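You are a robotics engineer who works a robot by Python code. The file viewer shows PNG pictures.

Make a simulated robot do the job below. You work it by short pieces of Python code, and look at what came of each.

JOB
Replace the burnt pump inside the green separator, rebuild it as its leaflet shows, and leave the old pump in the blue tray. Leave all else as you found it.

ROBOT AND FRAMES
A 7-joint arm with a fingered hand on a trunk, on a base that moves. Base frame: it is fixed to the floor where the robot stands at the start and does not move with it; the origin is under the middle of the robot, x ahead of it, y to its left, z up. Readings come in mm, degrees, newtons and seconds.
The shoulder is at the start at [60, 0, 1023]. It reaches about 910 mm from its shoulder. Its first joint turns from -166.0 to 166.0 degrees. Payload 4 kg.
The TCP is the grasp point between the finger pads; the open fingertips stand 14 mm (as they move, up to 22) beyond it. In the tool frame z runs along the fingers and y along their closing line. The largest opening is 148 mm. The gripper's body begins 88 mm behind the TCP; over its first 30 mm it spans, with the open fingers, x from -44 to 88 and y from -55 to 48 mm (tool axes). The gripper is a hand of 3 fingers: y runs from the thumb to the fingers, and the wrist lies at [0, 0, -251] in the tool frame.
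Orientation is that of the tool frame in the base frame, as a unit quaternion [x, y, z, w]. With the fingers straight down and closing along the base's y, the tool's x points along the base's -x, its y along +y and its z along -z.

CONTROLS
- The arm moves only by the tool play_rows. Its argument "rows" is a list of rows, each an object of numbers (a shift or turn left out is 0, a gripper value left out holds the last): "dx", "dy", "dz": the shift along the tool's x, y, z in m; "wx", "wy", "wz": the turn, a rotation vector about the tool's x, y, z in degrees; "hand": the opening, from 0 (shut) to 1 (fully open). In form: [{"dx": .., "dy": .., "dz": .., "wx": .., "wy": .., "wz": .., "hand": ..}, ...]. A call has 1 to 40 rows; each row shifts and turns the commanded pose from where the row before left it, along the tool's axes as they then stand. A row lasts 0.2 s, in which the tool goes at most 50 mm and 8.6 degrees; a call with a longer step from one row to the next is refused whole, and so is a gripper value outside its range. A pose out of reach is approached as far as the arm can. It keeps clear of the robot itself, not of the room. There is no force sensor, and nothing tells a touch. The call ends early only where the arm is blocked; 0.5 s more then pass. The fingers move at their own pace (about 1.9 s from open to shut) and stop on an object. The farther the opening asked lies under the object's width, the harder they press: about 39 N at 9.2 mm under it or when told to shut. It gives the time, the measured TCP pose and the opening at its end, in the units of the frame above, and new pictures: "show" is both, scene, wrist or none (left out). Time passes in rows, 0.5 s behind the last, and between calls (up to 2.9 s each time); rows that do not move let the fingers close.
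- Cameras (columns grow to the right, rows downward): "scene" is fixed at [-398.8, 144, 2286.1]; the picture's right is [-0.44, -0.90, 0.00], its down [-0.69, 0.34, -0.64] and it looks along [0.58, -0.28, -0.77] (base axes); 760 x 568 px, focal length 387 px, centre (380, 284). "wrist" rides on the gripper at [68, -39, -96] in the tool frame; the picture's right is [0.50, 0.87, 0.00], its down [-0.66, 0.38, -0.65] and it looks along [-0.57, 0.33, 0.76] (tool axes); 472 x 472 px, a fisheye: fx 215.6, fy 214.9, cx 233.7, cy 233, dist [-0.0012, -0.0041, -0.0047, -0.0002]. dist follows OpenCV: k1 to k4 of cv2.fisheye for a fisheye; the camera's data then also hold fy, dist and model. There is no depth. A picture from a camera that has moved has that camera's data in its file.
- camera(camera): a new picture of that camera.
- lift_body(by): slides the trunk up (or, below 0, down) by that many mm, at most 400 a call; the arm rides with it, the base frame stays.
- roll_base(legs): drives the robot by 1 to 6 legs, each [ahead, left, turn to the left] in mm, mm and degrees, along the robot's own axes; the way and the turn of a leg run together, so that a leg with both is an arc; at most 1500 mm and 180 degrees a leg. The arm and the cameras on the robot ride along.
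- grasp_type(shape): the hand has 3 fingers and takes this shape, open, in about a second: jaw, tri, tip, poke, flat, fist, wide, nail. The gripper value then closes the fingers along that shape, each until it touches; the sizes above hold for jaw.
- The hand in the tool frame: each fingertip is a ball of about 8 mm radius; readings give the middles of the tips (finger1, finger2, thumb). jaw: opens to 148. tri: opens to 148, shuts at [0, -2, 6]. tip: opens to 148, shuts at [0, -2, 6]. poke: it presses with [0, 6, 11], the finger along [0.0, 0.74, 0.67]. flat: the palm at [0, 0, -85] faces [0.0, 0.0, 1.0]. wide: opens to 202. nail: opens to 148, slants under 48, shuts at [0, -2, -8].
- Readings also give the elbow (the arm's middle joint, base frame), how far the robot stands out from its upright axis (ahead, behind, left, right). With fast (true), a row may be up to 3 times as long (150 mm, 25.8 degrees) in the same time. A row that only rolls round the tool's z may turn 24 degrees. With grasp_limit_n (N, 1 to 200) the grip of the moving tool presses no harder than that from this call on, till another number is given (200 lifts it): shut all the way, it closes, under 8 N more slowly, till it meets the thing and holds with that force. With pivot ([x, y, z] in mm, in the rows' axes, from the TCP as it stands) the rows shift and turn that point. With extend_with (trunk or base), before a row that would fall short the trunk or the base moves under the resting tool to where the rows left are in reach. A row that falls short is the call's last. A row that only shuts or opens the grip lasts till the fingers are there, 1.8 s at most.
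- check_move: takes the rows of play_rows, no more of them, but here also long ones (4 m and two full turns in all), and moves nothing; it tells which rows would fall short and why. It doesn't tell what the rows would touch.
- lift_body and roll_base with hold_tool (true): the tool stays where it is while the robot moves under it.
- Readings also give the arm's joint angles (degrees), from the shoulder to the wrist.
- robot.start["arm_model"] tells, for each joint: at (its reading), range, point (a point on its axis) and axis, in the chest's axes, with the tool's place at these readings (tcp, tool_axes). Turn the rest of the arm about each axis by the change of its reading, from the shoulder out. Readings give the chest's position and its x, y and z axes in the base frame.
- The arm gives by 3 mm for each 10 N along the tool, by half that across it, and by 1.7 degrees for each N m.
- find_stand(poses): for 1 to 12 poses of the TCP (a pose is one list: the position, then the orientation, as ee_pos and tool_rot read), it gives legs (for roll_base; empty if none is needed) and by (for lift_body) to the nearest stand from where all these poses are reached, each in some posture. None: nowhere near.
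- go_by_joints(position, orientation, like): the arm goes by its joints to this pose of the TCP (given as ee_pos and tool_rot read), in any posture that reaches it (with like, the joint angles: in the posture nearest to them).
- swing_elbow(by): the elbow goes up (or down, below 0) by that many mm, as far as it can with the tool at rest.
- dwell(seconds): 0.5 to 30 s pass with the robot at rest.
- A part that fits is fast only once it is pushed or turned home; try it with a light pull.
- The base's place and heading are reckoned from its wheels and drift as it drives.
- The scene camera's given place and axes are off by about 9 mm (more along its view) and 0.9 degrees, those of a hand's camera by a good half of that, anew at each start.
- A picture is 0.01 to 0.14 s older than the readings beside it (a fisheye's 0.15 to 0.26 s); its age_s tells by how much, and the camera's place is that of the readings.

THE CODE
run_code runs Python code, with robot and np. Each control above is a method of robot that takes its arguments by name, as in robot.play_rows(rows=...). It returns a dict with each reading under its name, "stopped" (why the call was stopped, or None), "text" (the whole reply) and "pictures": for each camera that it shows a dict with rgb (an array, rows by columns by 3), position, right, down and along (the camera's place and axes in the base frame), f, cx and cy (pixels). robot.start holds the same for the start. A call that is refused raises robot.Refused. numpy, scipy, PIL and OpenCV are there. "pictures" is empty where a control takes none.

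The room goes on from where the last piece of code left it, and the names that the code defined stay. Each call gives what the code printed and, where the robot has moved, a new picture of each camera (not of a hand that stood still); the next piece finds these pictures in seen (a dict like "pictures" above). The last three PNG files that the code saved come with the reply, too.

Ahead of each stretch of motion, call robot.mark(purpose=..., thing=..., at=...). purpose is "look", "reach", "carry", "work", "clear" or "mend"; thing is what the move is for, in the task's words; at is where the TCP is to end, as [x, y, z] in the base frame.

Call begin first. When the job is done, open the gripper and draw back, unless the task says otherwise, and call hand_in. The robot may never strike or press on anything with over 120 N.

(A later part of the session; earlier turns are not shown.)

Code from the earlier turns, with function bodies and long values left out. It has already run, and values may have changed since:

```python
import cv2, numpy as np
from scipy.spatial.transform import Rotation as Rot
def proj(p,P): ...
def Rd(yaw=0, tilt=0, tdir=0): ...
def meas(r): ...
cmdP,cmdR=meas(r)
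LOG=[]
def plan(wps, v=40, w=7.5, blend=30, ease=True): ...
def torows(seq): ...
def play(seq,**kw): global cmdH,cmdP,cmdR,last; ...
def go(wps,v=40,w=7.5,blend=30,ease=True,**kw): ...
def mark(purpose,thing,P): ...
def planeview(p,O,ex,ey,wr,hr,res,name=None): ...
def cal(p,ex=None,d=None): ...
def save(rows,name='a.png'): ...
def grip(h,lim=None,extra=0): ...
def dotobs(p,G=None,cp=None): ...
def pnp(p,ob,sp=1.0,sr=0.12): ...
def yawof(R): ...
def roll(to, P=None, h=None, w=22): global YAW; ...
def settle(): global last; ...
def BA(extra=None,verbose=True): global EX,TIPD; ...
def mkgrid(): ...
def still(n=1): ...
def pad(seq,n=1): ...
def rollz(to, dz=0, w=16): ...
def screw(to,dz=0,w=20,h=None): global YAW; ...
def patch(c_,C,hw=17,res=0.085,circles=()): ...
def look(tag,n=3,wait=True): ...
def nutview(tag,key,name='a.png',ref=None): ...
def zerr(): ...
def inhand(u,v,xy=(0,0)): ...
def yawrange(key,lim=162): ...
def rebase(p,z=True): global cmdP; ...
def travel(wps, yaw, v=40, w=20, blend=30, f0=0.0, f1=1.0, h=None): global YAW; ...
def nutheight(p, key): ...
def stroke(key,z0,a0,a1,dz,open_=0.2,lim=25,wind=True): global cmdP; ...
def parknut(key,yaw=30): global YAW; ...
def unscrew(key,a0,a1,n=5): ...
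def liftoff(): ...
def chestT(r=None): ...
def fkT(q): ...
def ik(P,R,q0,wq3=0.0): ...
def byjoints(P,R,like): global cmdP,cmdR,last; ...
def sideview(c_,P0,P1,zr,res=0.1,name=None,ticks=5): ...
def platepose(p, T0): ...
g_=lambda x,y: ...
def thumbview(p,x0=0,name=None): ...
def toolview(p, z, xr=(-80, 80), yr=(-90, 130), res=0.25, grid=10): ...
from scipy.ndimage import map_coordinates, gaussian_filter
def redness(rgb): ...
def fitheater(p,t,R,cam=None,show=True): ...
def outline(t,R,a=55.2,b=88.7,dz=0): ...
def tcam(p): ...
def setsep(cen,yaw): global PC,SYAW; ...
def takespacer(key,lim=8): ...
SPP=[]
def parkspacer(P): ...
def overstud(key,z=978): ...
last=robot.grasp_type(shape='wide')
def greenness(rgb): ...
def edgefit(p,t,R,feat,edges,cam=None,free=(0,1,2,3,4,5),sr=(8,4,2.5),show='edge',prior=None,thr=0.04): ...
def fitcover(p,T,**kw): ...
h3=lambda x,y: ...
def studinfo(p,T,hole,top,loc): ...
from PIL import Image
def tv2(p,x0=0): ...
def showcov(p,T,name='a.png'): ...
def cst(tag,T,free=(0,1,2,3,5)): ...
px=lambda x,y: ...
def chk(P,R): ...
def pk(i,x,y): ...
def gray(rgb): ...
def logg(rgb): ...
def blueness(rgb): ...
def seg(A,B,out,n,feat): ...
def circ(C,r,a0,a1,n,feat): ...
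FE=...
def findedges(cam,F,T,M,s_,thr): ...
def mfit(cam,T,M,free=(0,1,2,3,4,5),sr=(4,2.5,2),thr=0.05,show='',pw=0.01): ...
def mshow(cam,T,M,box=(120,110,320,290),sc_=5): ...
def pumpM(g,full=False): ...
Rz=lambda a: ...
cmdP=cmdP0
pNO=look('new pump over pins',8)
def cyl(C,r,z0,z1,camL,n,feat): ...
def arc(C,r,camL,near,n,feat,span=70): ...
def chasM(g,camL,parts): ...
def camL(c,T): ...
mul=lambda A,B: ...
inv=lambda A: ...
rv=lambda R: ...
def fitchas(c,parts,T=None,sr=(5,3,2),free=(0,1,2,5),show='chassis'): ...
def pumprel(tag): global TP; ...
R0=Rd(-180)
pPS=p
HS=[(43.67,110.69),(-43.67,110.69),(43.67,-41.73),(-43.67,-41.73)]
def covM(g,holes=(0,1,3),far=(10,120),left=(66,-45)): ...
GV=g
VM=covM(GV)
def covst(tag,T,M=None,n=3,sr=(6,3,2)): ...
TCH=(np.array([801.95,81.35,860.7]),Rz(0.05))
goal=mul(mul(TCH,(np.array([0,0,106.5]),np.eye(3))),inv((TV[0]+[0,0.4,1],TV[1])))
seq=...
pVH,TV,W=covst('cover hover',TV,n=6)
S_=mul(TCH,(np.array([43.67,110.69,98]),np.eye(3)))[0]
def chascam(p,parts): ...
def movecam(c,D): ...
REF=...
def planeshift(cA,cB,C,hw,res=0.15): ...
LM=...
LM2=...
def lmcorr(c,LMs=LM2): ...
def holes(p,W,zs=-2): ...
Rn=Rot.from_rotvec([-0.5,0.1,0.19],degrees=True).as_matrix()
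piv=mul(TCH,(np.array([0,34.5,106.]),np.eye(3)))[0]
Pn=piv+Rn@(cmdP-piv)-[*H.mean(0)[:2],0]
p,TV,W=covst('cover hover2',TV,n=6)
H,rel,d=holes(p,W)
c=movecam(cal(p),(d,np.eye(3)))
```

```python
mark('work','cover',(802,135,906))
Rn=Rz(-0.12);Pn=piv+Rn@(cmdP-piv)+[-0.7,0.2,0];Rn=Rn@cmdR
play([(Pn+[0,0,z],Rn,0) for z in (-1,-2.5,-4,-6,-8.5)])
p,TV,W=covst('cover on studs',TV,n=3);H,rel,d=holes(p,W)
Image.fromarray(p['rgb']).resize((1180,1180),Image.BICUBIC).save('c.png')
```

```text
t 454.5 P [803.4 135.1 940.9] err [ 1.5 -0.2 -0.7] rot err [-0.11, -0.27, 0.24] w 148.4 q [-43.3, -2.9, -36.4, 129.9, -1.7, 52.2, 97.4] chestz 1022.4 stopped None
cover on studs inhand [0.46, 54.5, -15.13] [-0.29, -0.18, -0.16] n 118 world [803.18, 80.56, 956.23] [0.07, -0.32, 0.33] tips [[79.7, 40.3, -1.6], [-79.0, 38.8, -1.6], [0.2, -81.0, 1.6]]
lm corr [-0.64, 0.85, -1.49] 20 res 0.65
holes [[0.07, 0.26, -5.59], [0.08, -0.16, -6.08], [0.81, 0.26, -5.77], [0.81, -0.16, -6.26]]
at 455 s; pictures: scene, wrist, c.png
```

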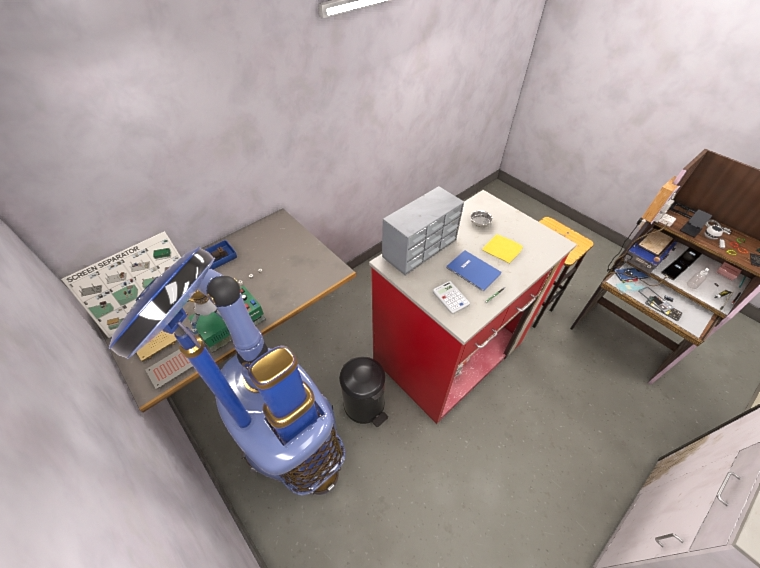

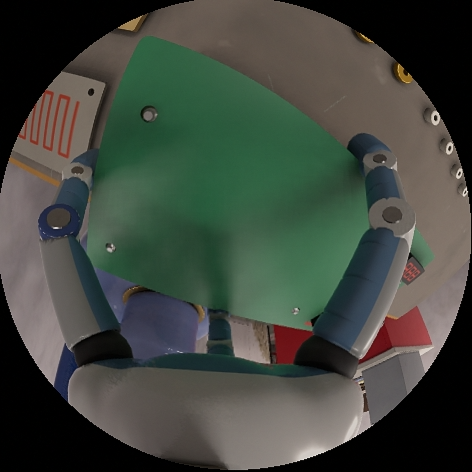

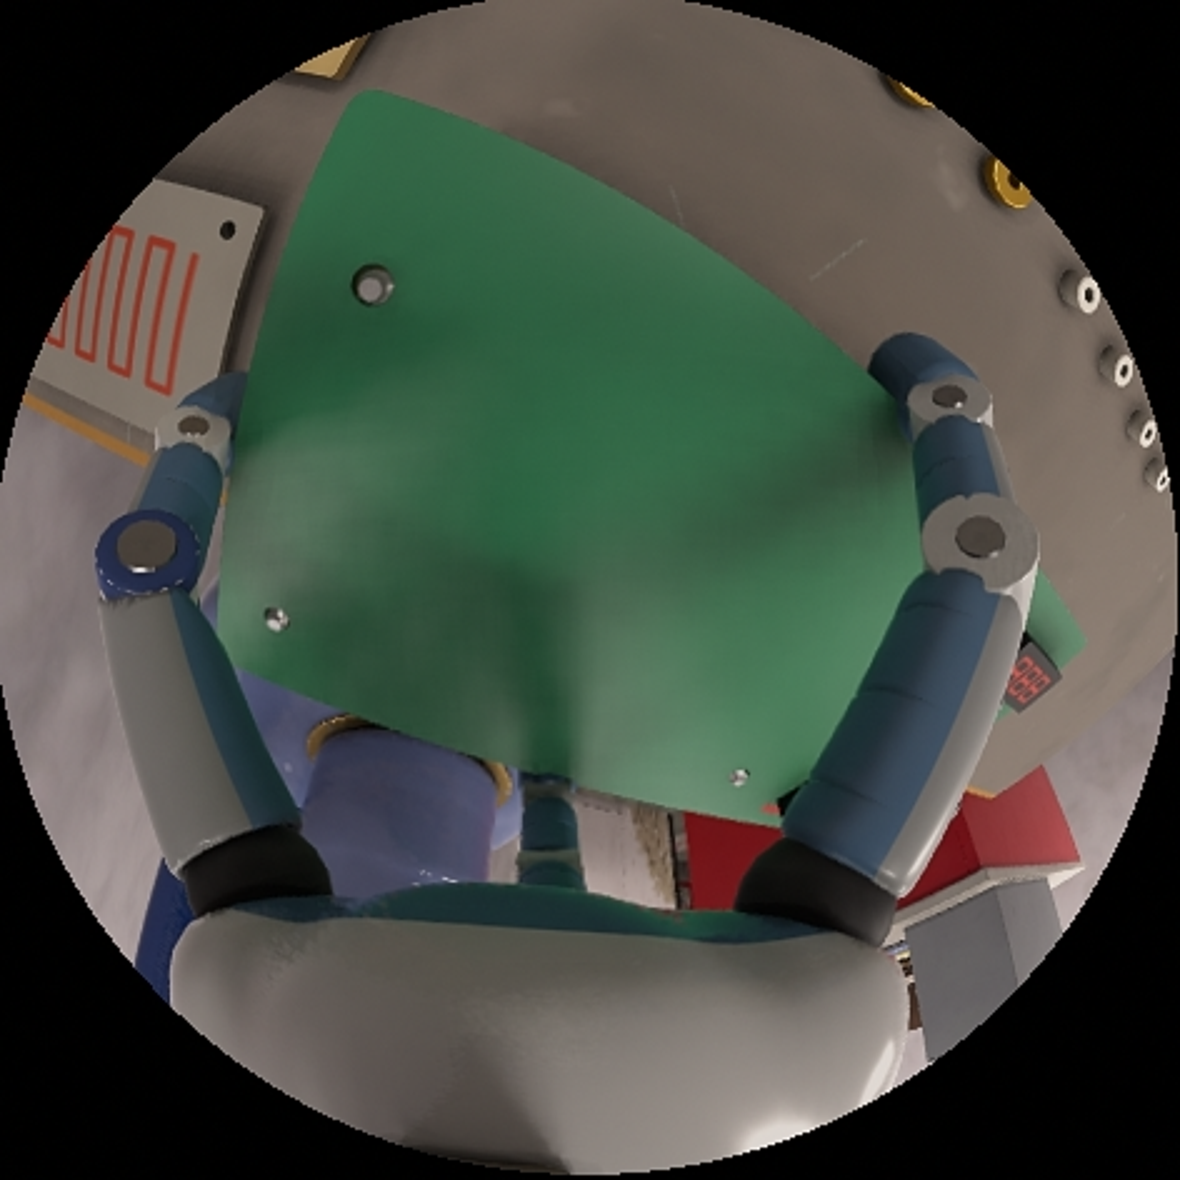

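```python
P0=cmdP.copy()
play([(np.array([P0[0],P0[1],z]),cmdR,0) for z in (937,930,922,915,910,906.5,904)])
p,TV,W=covst('cover seated',TV,M=covM(GV,()),n=3)
Image.fromarray(p['rgb']).resize((1180,1180),Image.BICUBIC).save('c.png')
print(SPP)
```

```text
t 456.8 P [802.1 137.1 905. ] err [0.1 1.7 1. ] rot err [-0.24, -0.37, 0.01] w 148.4 q [-42.2, 2.1, -36.6, 133.0, 2.0, 45.2, 93.7] chestz 1022.5 stopped None
cover seated inhand [0.4, 54.28, -14.81] [-0.26, 0.37, -0.25] n 61 world [802.85, 82.07, 920.09] [-0.08, 0.27, 0.11] tips [[79.7, 40.3, -1.6], [-79.0, 38.8, -1.6], [0.2, -81.0, 1.6]]
[array([ 996.9, -180.3]), array([ 995.8, -126.6]), array([994.2, -70.1]), array([993.3, -15.4])]
at 457 s; pictures: scene, wrist, c.png
```

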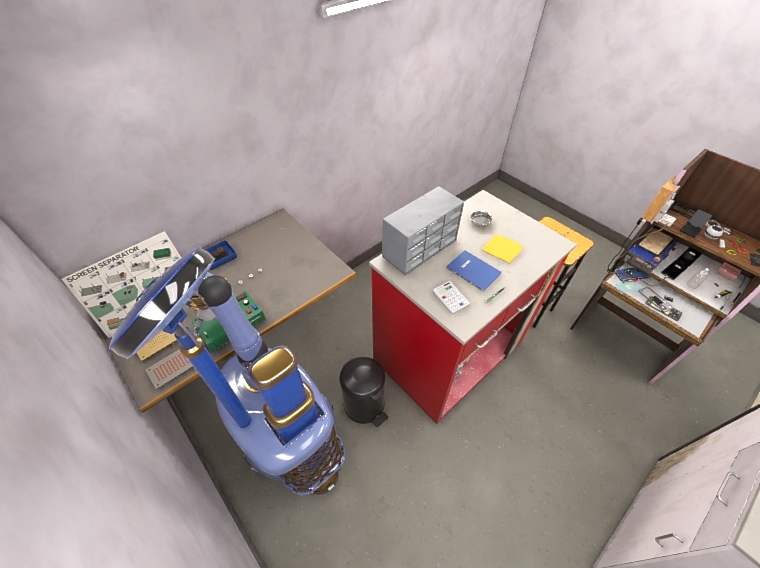

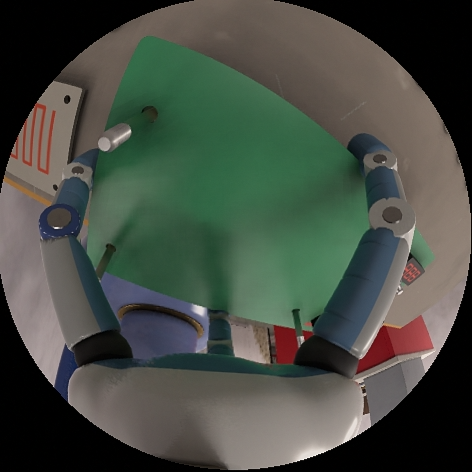

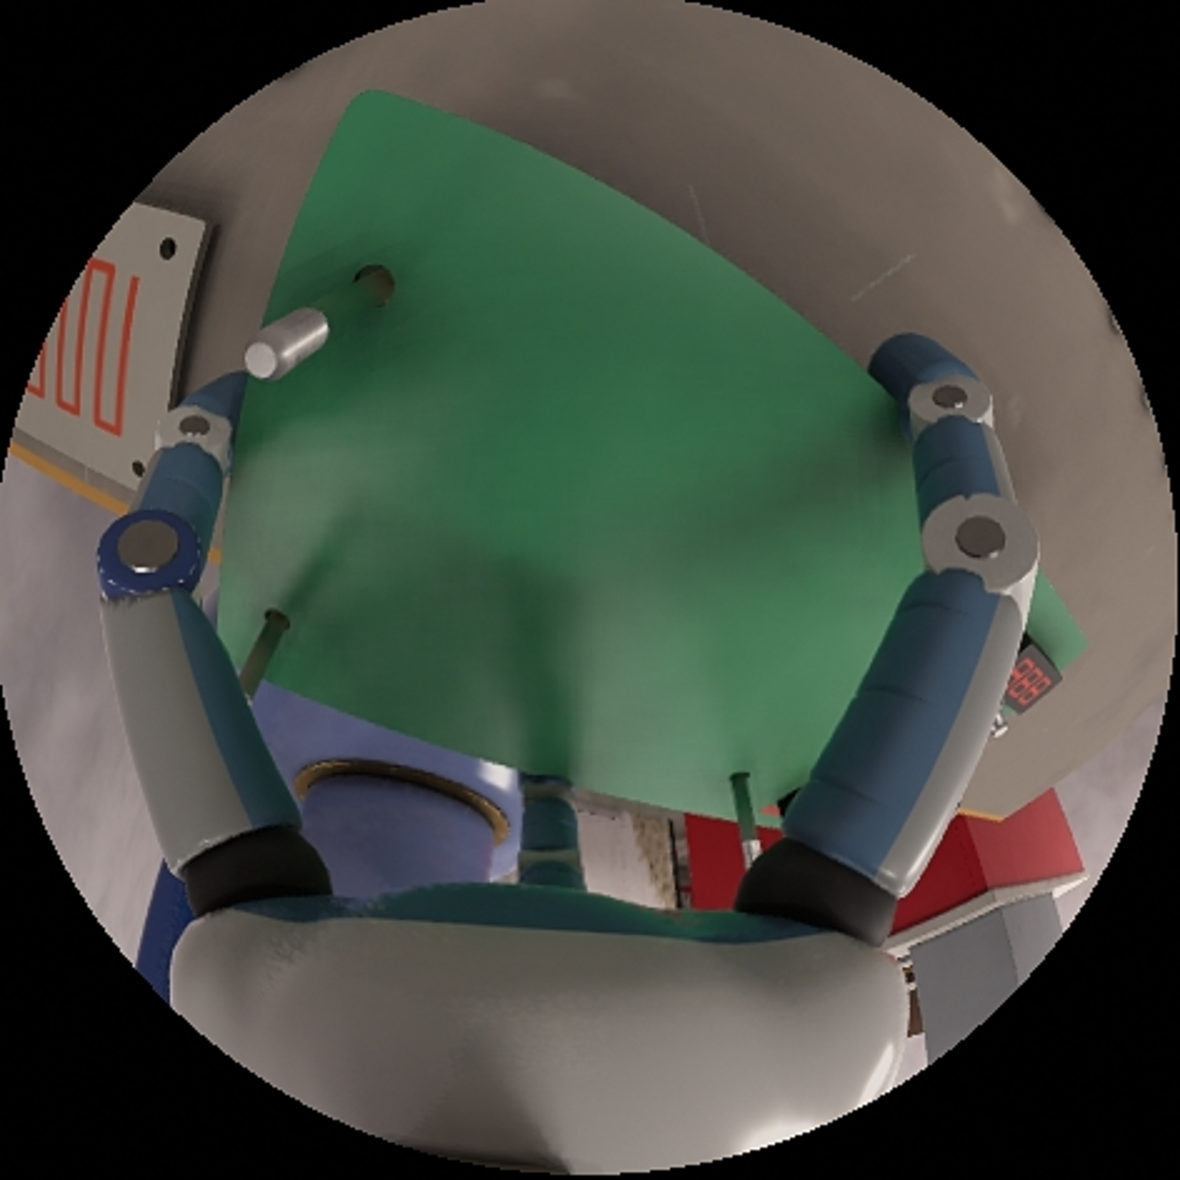

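```python
q=[x for x in LOG if x['tag']=='cover straddle4'][0];c=cal(q);mfit(c,(np.array([802,80.6,921.]),np.eye(3)),covM(GV,()),thr=0.02,free=(0,1,2,5),show='earlier seat')
mfit(cal(p),W,covM(GV,()),thr=0.02,free=(0,1,2,5),show='now')
ims=[cv2.resize(LOG[i]['rgb'],(708,708),interpolation=cv2.INTER_CUBIC) for i in (61,65,69,73)]
save([ims[:2],ims[2:]],'a.png'); print([LOG[i]['tips'].tolist() for i in (61,65,69,73)])
```

```text
earlier seat 59 / 62 [802.04, 80.42, 921.01] [0.0, 0.0, -0.07] med 0.06
now 61 / 62 [802.85, 82.07, 920.09] [-0.08, 0.27, 0.11] med 0.04
[[[14.2, 7.4, -9.7], [-11.0, 5.4, -8.3], [0.0, -15.5, -8.9]], [[12.9, 7.5, -9.3], [-13.5, 7.1, -8.5], [0.0, -14.8, -9.8]], [[13.1, 7.8, -8.5], [-11.9, 7.2, -8.5], [-0.3, -15.2, -9.2]], [[12.7, 7.7, -8.3], [-12.1, 7.0, -9.2], [-0.3, -14.8, -9.3]]]
at 457 s; pictures: a.png
```

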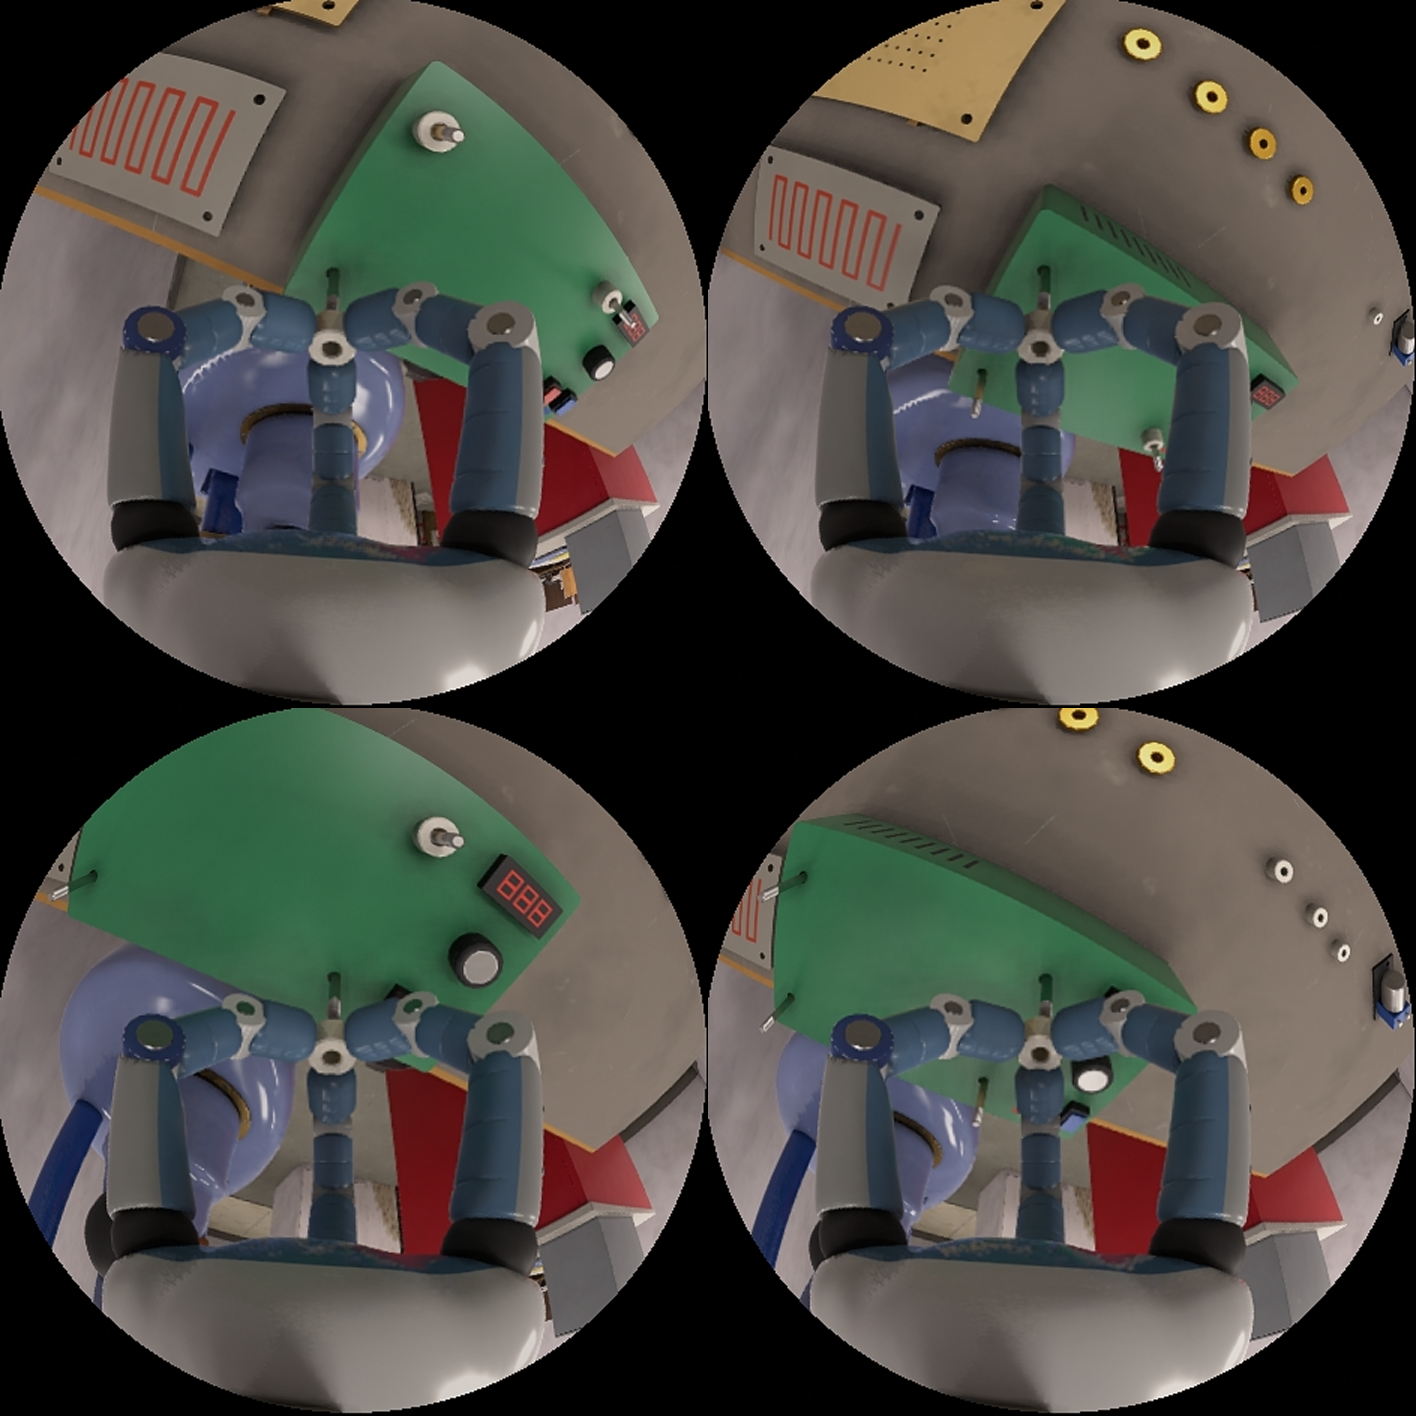

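```python
mark('clear','cover',(802,135,985))
grip(0.91)
play(plan([((802,135,950),R0)],v=22))
pCZ=look('cover on',4);c=cal(pCZ);Wc=mfit(c,(np.array([802.5,81.7,921.]),np.eye(3)),covM(GV,()),thr=0.02,free=(0,1,2,5),show='cover')
sp=SPP[3]
mark('reach','spacer',(*sp,864.5))
go([((810,130,992),None,0.8),((900,60,992),None,0.4),((*sp,915),None,0.17),((*sp,882),)],v=40,blend=25)
pSA=look('spacer4 above',3);c=cal(pSA);print(c['P'],last['fingertips'])
save([[patch(c,np.array([*SPP[i],863]),circles=(3.6,9)) for i in (3,2,1)]],'a.png')
Image.fromarray(pCZ['rgb']).resize((1180,1180),Image.BICUBIC).save('c.png')
```

```text
t 459.4 P [802.1 136.1 903.7] err [ 0.1  0.8 -0.3] rot err [0.02, -0.17, 0.13] w 185.6 q [-42.0, 2.6, -36.6, 133.0, 2.7, 44.9, 92.9] chestz 1022.4 stopped None
tips [[90.8, 53.4, -7.6], [-86.8, 49.4, -6.0], [0.4, -99.0, -5.8]] r [105.3  99.9  99. ] mid [ 1.5  1.3 -6.5]
t 460.5 P [802.7 134.5 949.2] err [ 0.7 -0.5 -0.8] rot err [-0.1, 0.13, -0.19] w 183.1 q [-42.3, -3.4, -35.2, 128.6, -2.3, 54.3, 98.5] chestz 1022.4 stopped None
cover 61 / 62 [802.95, 81.64, 920.49] [0.0, 0.0, 0.11] med 0.04
t 463.5 P [994.4 -14.8 881.1] err [ 1.1  0.6 -0.9] rot err [-0.24, -0.08, 0.04] w 52.6 q [-13.7, 39.7, -39.8, 89.9, 27.8, 60.5, 56.4] chestz 1022.1 stopped None
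[994.4 -14.5 881.6] [[10.3, 6.7, 0.0], [-11.2, 5.5, 1.1], [-0.3, -23.3, 2.8]]
at 464 s; pictures: scene, wrist, a.png, c.png
```

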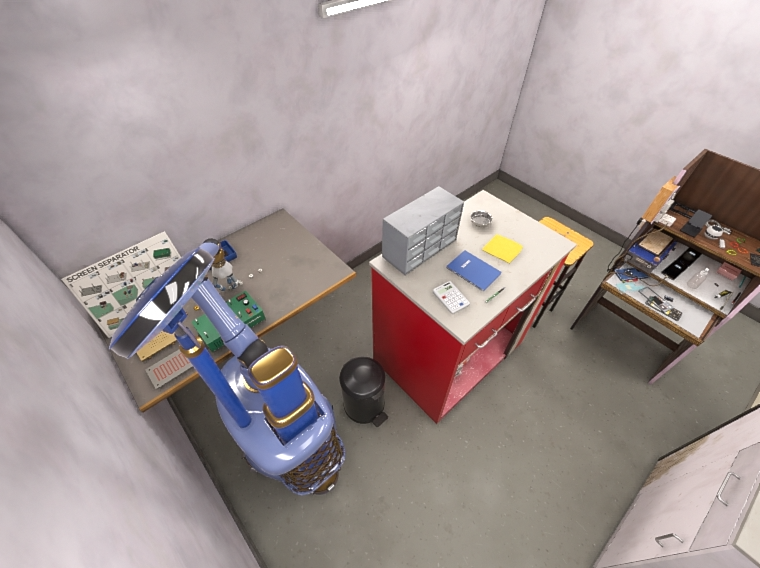

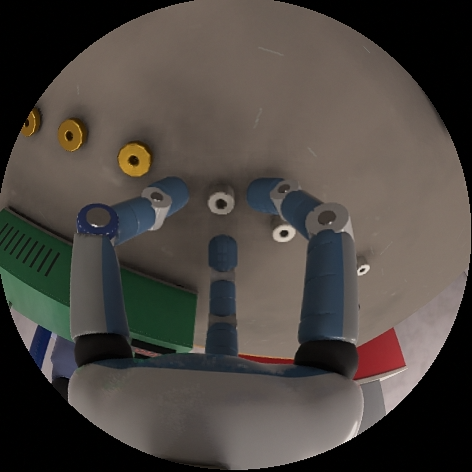

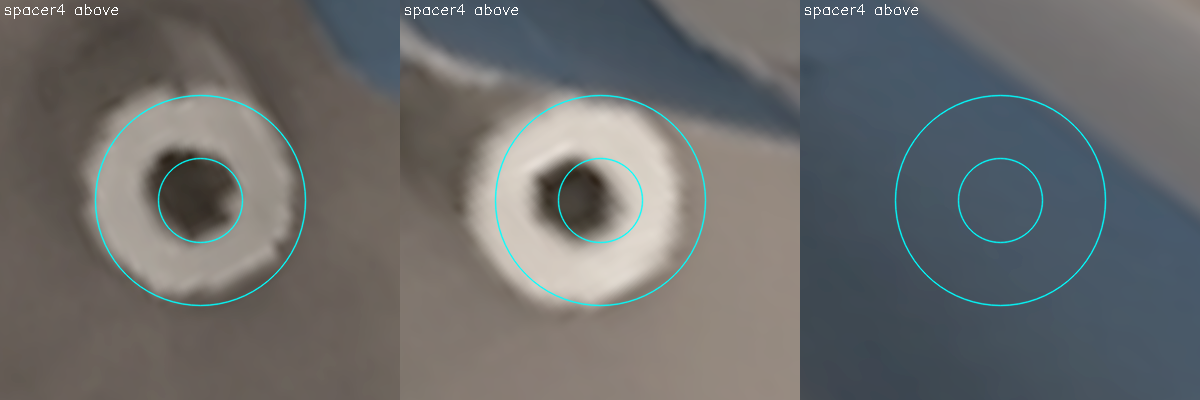

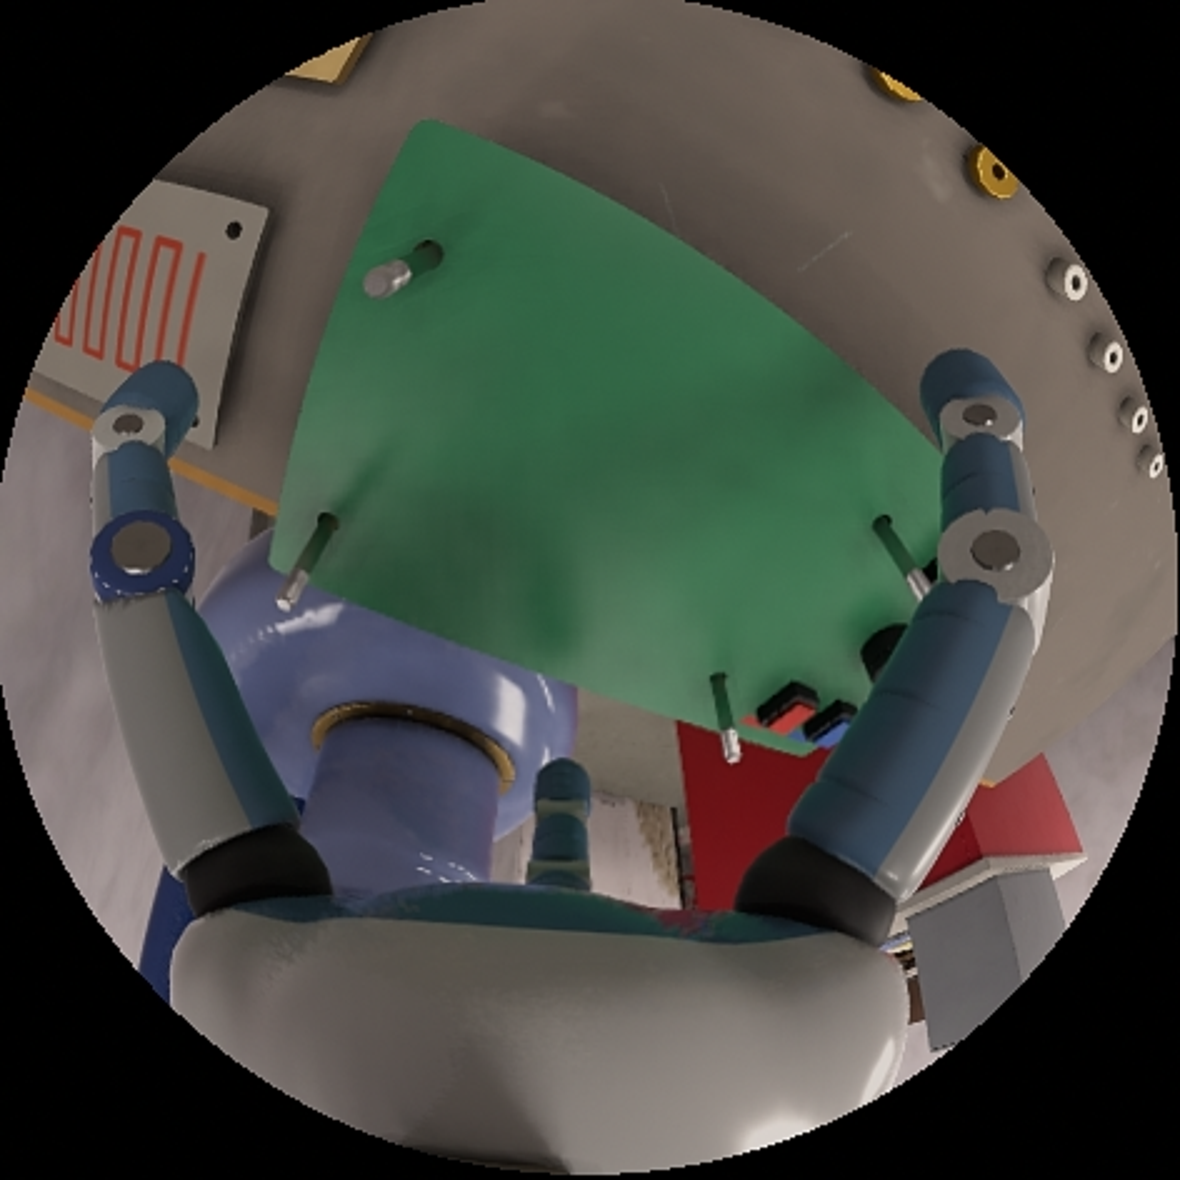

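```python
go([((*sp,864.5),)],v=9); print(last['fingertips'])
grip(0,8)
pSG=look('spacer4 grip',4);c=cal(pSG);print(c['P'],last['fingertips'])
save([[mshow(c,(np.array([994,-14.3,863]),np.eye(3)),circ((0,0,0),9,0,345,24,'')+circ((0,0,0),3.6,0,345,12,'')+circ((0,0,-13),9,-30,90,12,''),(180,175,270,255),12)]],'a.png')
```

```text
t 465.0 P [995.6 -15.7 864.1] err [ 2.3 -0.3 -0.4] rot err [-0.24, -0.08, 0.04] w 34.9 q [-13.2, 41.0, -38.8, 90.9, 28.8, 58.2, 55.8] chestz 1022.1 stopped None
[[21.5, 12.2, 5.7], [-22.7, 11.8, 6.2], [0.0, -24.8, 6.1]]
t 465.7 P [995.7 -15.8 864.3] err [ 2.4 -0.4 -0.2] rot err [-0.24, -0.08, 0.04] w 21.0 q [-13.2, 41.0, -38.8, 90.9, 28.8, 58.2, 55.8] chestz 1022.1 stopped None
tips [[15.7, 9.6, 5.5], [-16.1, 10.4, 5.9], [-0.3, -18.3, 6.7]] r [18.4 19.2 18.3] mid [-0.2  0.6  6. ]
[994.9 -15.4 865.6] [[13.1, 8.2, 6.9], [-14.0, 8.4, 6.2], [-0.2, -13.8, 6.4]]
at 466 s; pictures: scene, wrist, a.png
```

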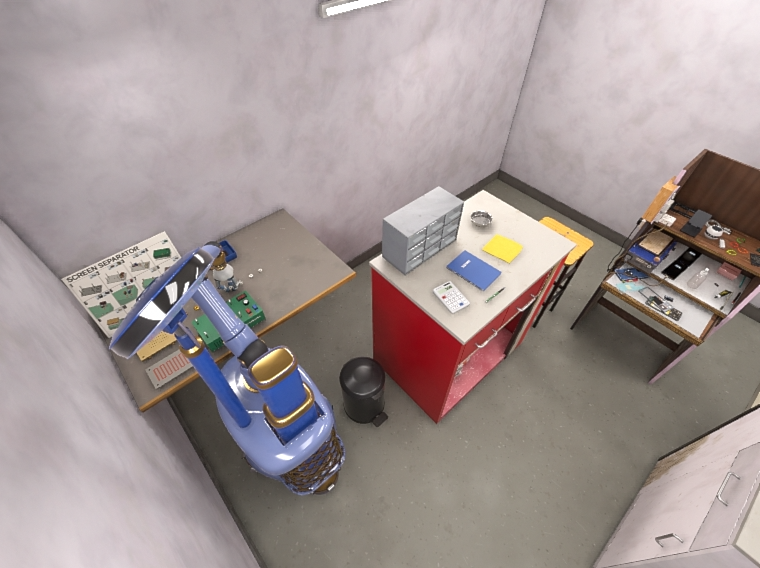

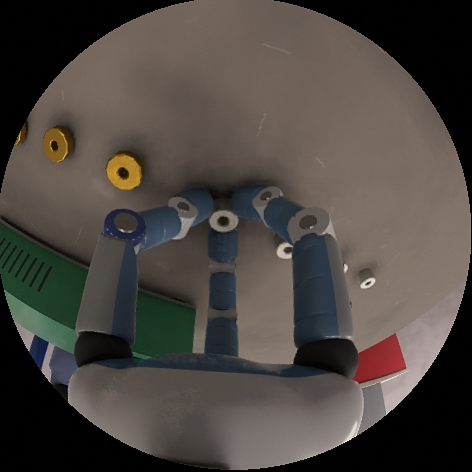

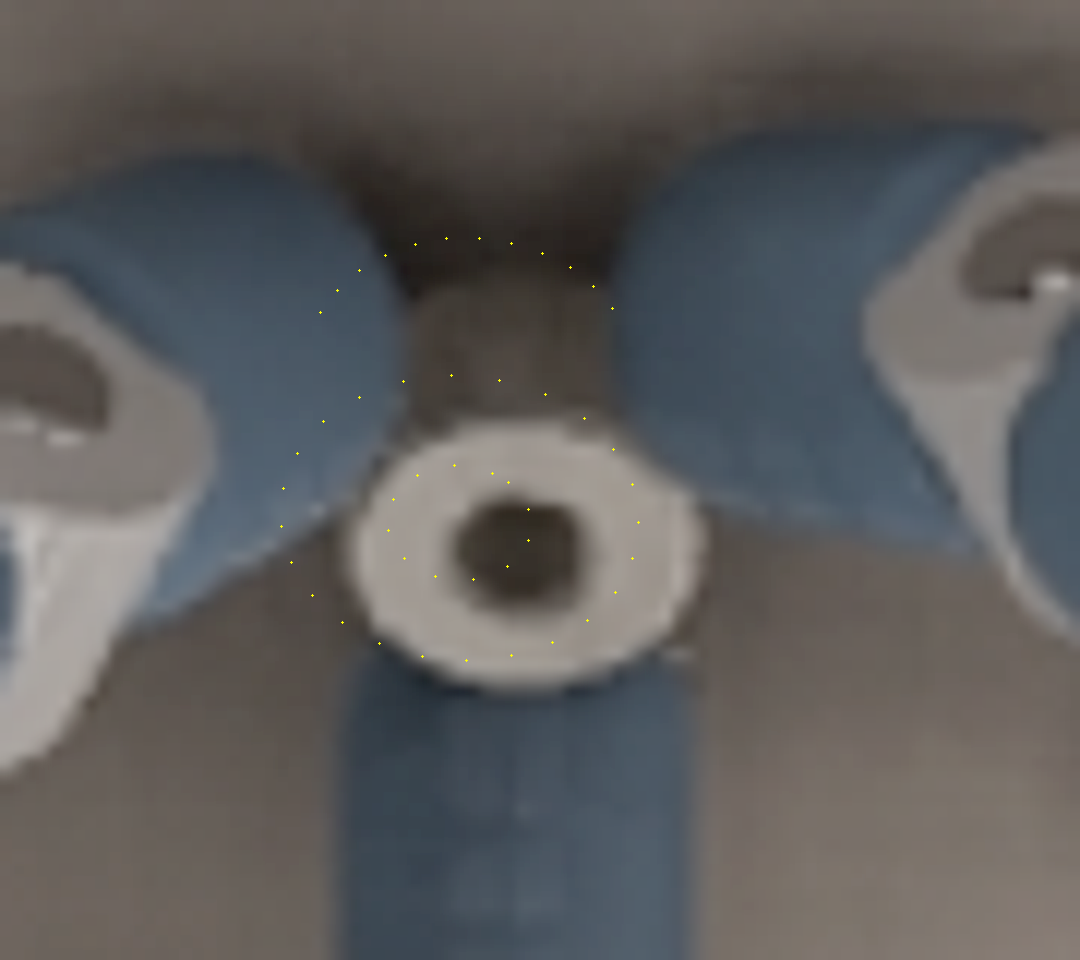

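```python
FE['lbright']=lambda im:im[...,1].astype(float)/100
FE['ngr']=lambda im:-(im[...,1].astype(float)-im[...,0])/60
FE['red']=lambda im:im[...,0].astype(float)/100
FE['nred']=lambda im:-im[...,0].astype(float)/100
def isgreen(c,X):
    uv=proj(c,X);im=c['rgb'].astype(float);g_=(im[...,1]-np.maximum(im[...,0],im[...,2]))/(im[...,1]+10)
    return map_coordinates(g_,[uv[:,1],uv[:,0]],order=1,mode='constant')>0.1
def sepM(c,T,holes=(0,1,2,3)):
    L=camL(c,T);M=[];hw,hl=74.3,128.4
    for A,B,n_,k in (((hw,-120),(hw,120),(1,0),40),((-hw,-120),(-hw,120),(-1,0),40),((-66,hl),(66,hl),(0,1),24),((-66,-hl),(66,-hl),(0,-1),24)):
        out=(L[:2]-A)@np.array(n_)
        if out<-1: M+=seg((*A,0),(*B,0),(*n_,0),k,'gr')
        elif out>12: M+=seg((*A,0),(*B,0),(*n_,0),k,'lbright')
    X=np.array([e[0]-e[2]*4 for e in M]);ok=isgreen(c,T[0]+X@T[1].T);M=[e for e,o_ in zip(M,ok) if o_]
    Hh=[e for i in holes for e in arc((*HS[i],0),3.6,L,True,9,'ldark',70)]
    if Hh: X=np.array([e[0]+e[2]*2.5 for e in Hh]);ok=isgreen(c,T[0]+X@T[1].T);M+=[e for e,o_ in zip(Hh,ok) if o_]
    return M
def fitsep(c,T,holes=(0,1,2,3),free=(0,1,2,5),show='sep'):
    for sr in ((6,3),(2.5,2)): T=mfit(c,T,sepM(c,T,holes),free=free,sr=sr,thr=0.02,show=show if sr[0]<3 else '')
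    return T
def studM(L,idx,sh=37.7):
    M=[]
    for i in idx: M+=cyl(HS[i],2.6,sh-11,sh-2,L,6,'red')+arc((*HS[i],sh-0.7),2.5,L,False,7,'red',70)
    return M
for q,idx in ((pCZ,(0,1,3)),([x for x in LOG if x['tag']=='cover seated'][0],(0,3))):
    c=cal(q);Wc=fitsep(c,(np.array([802.9,81.7,920.5]),np.eye(3)));Ws=mfit(c,Wc,studM(camL(c,Wc),idx),free=(0,1,2,5),show='studs',thr=0.03);r_=mul(inv(Wc),Ws);print(np.round(r_[0],2).tolist(),rv(r_[1]),[np.round(r_[0]+r_[1]@np.array([*h,0]),2).tolist() for h in HS])
    save([[mshow(c,Ws,studM(camL(c,Wc),idx)+sepM(c,Wc),(80,30,400,360),4)]],'a.png' if q is pCZ else 'b.png')
def spM(L,ro=9,ri=3.4,h=13):
    return circ((0,0,0),ro,0,345,24,'red')+circ((0,0,0),ri,0,330,12,'nred')
Rt=Rd(-180).T
TS=mfit(tcam(pSG),(np.array([0,0,2.]),Rt),spM(None),free=(0,1),show='spacer',sr=(5,3,2))
TS=mfit(tcam(pSG),TS,spM(None),free=(0,1,2),show='spacer')
save([[mshow(tcam(pSG),TS,spM(None)+circ((0,0,-13),9,-30,90,12,''),(190,185,260,245),12)]],'c.png')
```

```text
sep 127 / 128 [802.94, 81.64, 920.56] [0.0, 0.0, 0.06] med 0.08
studs 52 / 57 [802.26, 81.07, 920.0] [0.0, 0.0, -0.01] med 0.22
[-0.68, -0.57, -0.57] [0.0, 0.0, -0.07] [[43.13, 110.07, -0.57], [-44.21, 110.18, -0.57], [42.94, -42.35, -0.57], [-44.4, -42.24, -0.57]]
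sep 112 / 113 [802.78, 81.76, 920.38] [0.0, 0.0, 0.06] med 0.08
studs 18 / 38 [802.44, 79.76, 924.5] [0.0, 0.0, -1.3] med 0.11
[-0.34, -2.0, 4.12] [0.0, 0.0, -1.36] [[45.94, 107.62, 4.12], [-41.38, 109.69, 4.12], [42.32, -44.75, 4.12], [-44.99, -42.68, 4.12]]
spacer 33 / 36 [-0.53, 2.23, 2.0] [180.0, 0.0, 0.0] med 0.27
spacer 36 / 36 [-4.99, 4.69, 7.73] [180.0, 0.0, 0.0] med 0.24
at 466 s; pictures: a.png, b.png, c.png
```

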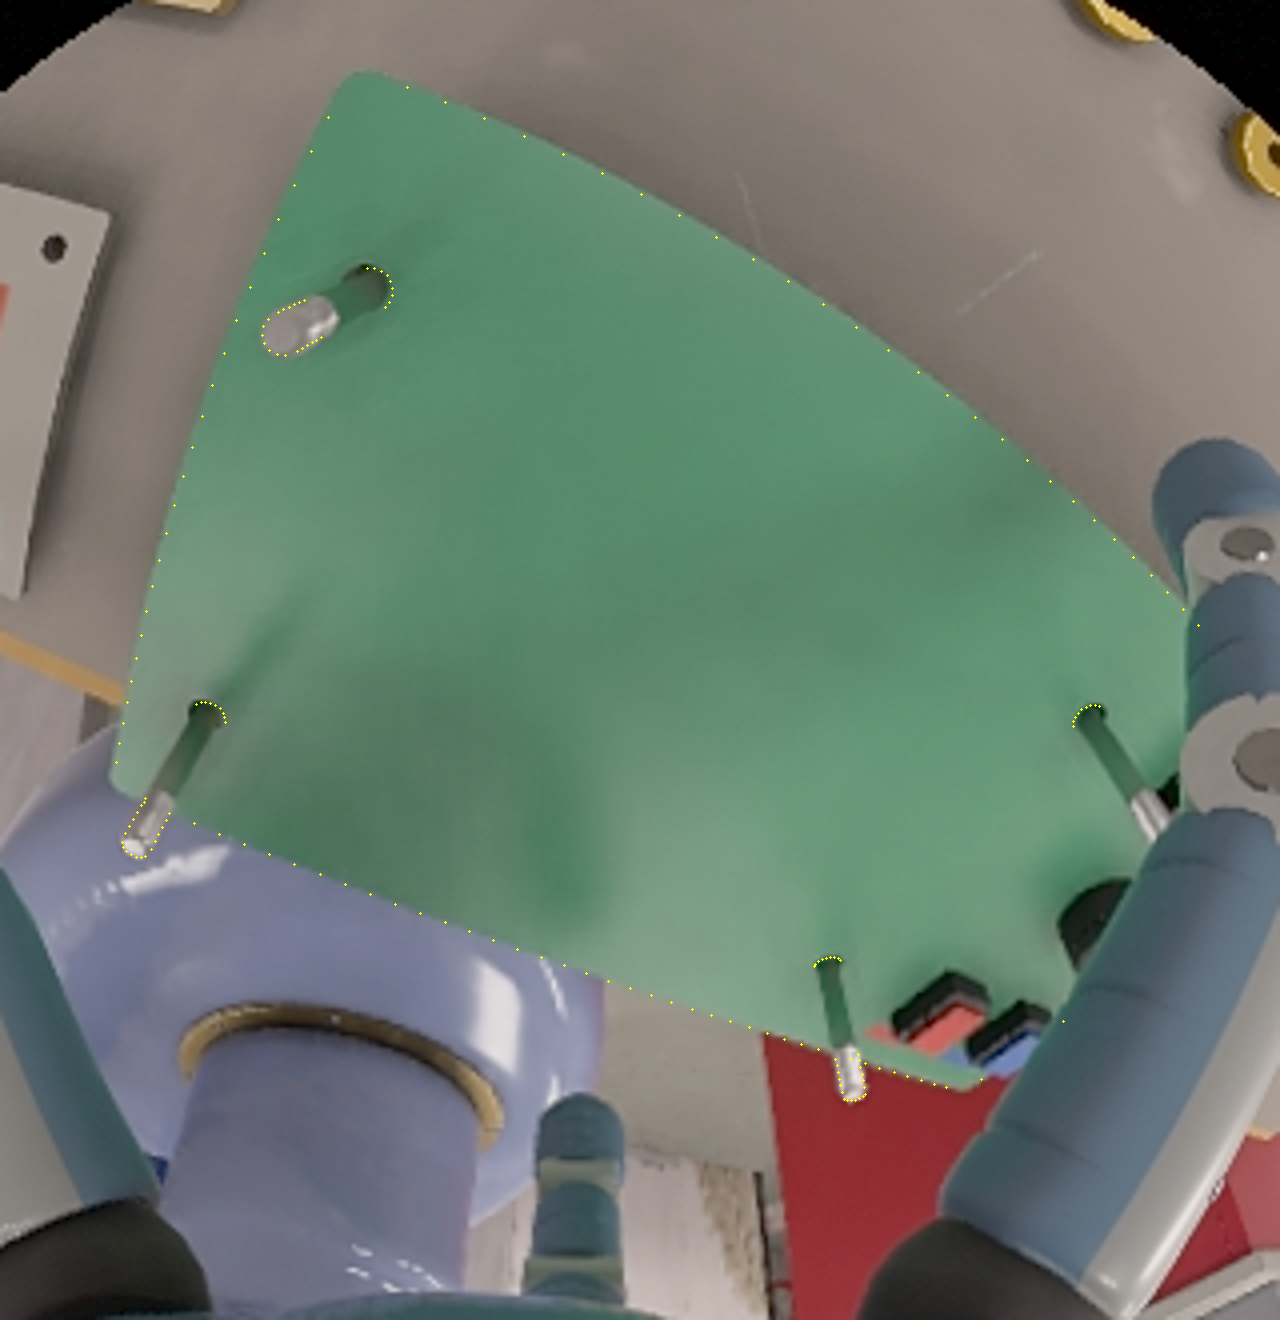

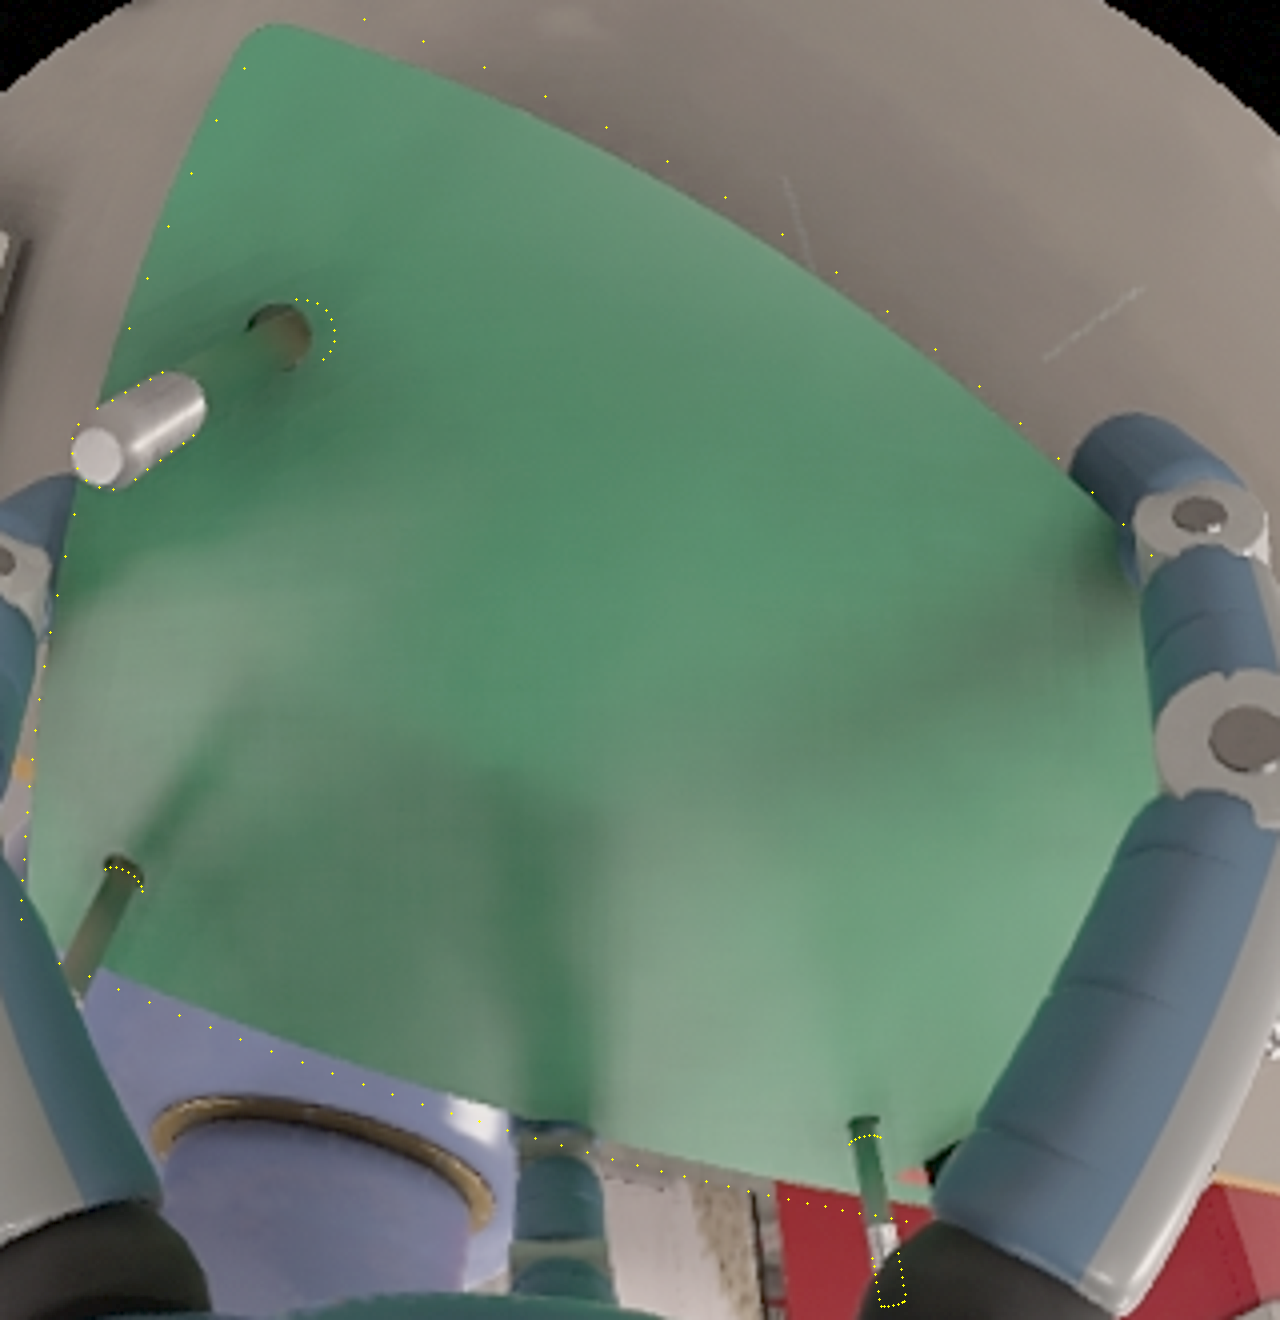

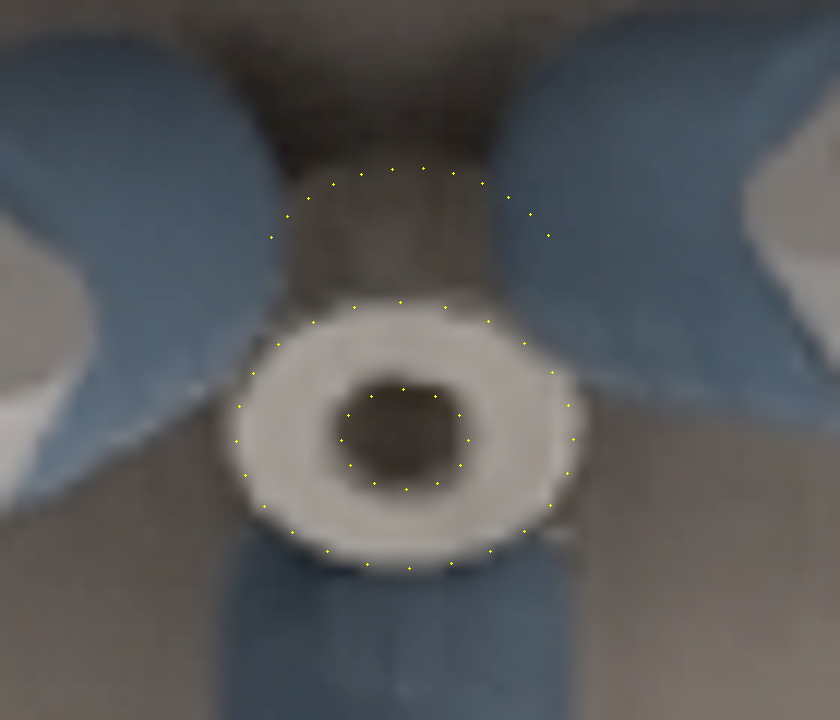

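```python
WC=(np.array([802.9,81.7,920.5]),Rz(0.06))
SL={k:np.array([h[0]-0.62,h[1]-0.55,37.2]) for k,h in zip(('BL','FL','BR','FR'),HS)}
studW=lambda k,T=None:(T or WC)[0]+(T or WC)[1]@SL[k]
def circum(t):
    t=np.array(t)[:,:2];A=2*(t[1:]-t[0]);b=(t[1:]**2).sum(1)-(t[0]**2).sum();return np.linalg.solve(A,b)
def spfit(p,z,xy=(0,0.5)):
    T_=mfit(tcam(p),(np.array([*xy,z]),Rt),spM(None),free=(0,1),sr=(6,3,2));return T_
def spcheck(key,tag,z,xy):
    p=look(tag,4);c=cal(p);T_=spfit(p,z,xy);Wc=fitsep(c,WC,holes=[i for i,k in enumerate(('BL','FL','BR','FR')) if k not in DONE],show='')
    B=c['P']+c['R']@(T_[0]+[0,0,13]);S=studW(key,Wc);off=B-S;err=(c['P']+meas(last)[0])/2-cmdP
    print(tag,'inhand',np.round(T_[0],2).tolist(),'tipsC',np.round(circum(last['fingertips']),1),'sep',np.round(Wc[0],1),int(mfit.last[2].sum()),'OFF',np.round(off,2).tolist(),'err',np.round(err,1))
    im=mshow(c,(S,np.eye(3)),circ((0,0,0),2.5,0,330,12,'')+cyl((0,0),2.6,-36,-2,c['position']-S,12,''),(190,160,260,245),8)
    return p,T_,off,err,im,Wc
def tostud(key,xy,zb,gap=3.5,zc=988):
    S=studW(key);G=np.array([S[0]-xy[0],S[1]+xy[1],S[2]+zb+gap]);a_=cmdP.copy();dirn=(G-a_)[:2];s_=(925-a_[0])/dirn[0]
    go([((*a_[:2],a_[2]+30),),((*(a_[:2]+dirn*s_),zc),),((*G[:2],zc),),(G,)],v=36,blend=14);return G
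DONE=[]
mark('carry','spacer',(*studW('BR')[:2],935.5))
G=tostud('BR',(-0.4,1.8),14.7)
p,TS,off,err,im,Wc=spcheck('BR','sp BR hover',1.7,(-0.4,1.8))
save([[im]],'a.png');save([[mshow(cal(p),Wc,sepM(cal(p),Wc),(0,0,472,360),3)]],'b.png')
```

```text
t 468.3 P [845.6  43.2 976.6] err [-0.8  1.9  0.7] rot err [-0.27, -0.31, -0.07] w 14.8 q [-36.5, 3.5, -47.6, 117.6, 2.8, 59.8, 77.4] chestz 1022.1 stopped None
sp BR hover inhand [-1.52, 2.22, 1.7] tipsC [-0.4  0.8] sep [803.2  79.9 922. ] 134 OFF [-1.72, 2.84, 2.74] err [-0.5  1.7  0.7]
at 469 s; pictures: scene, wrist, a.png, b.png
```

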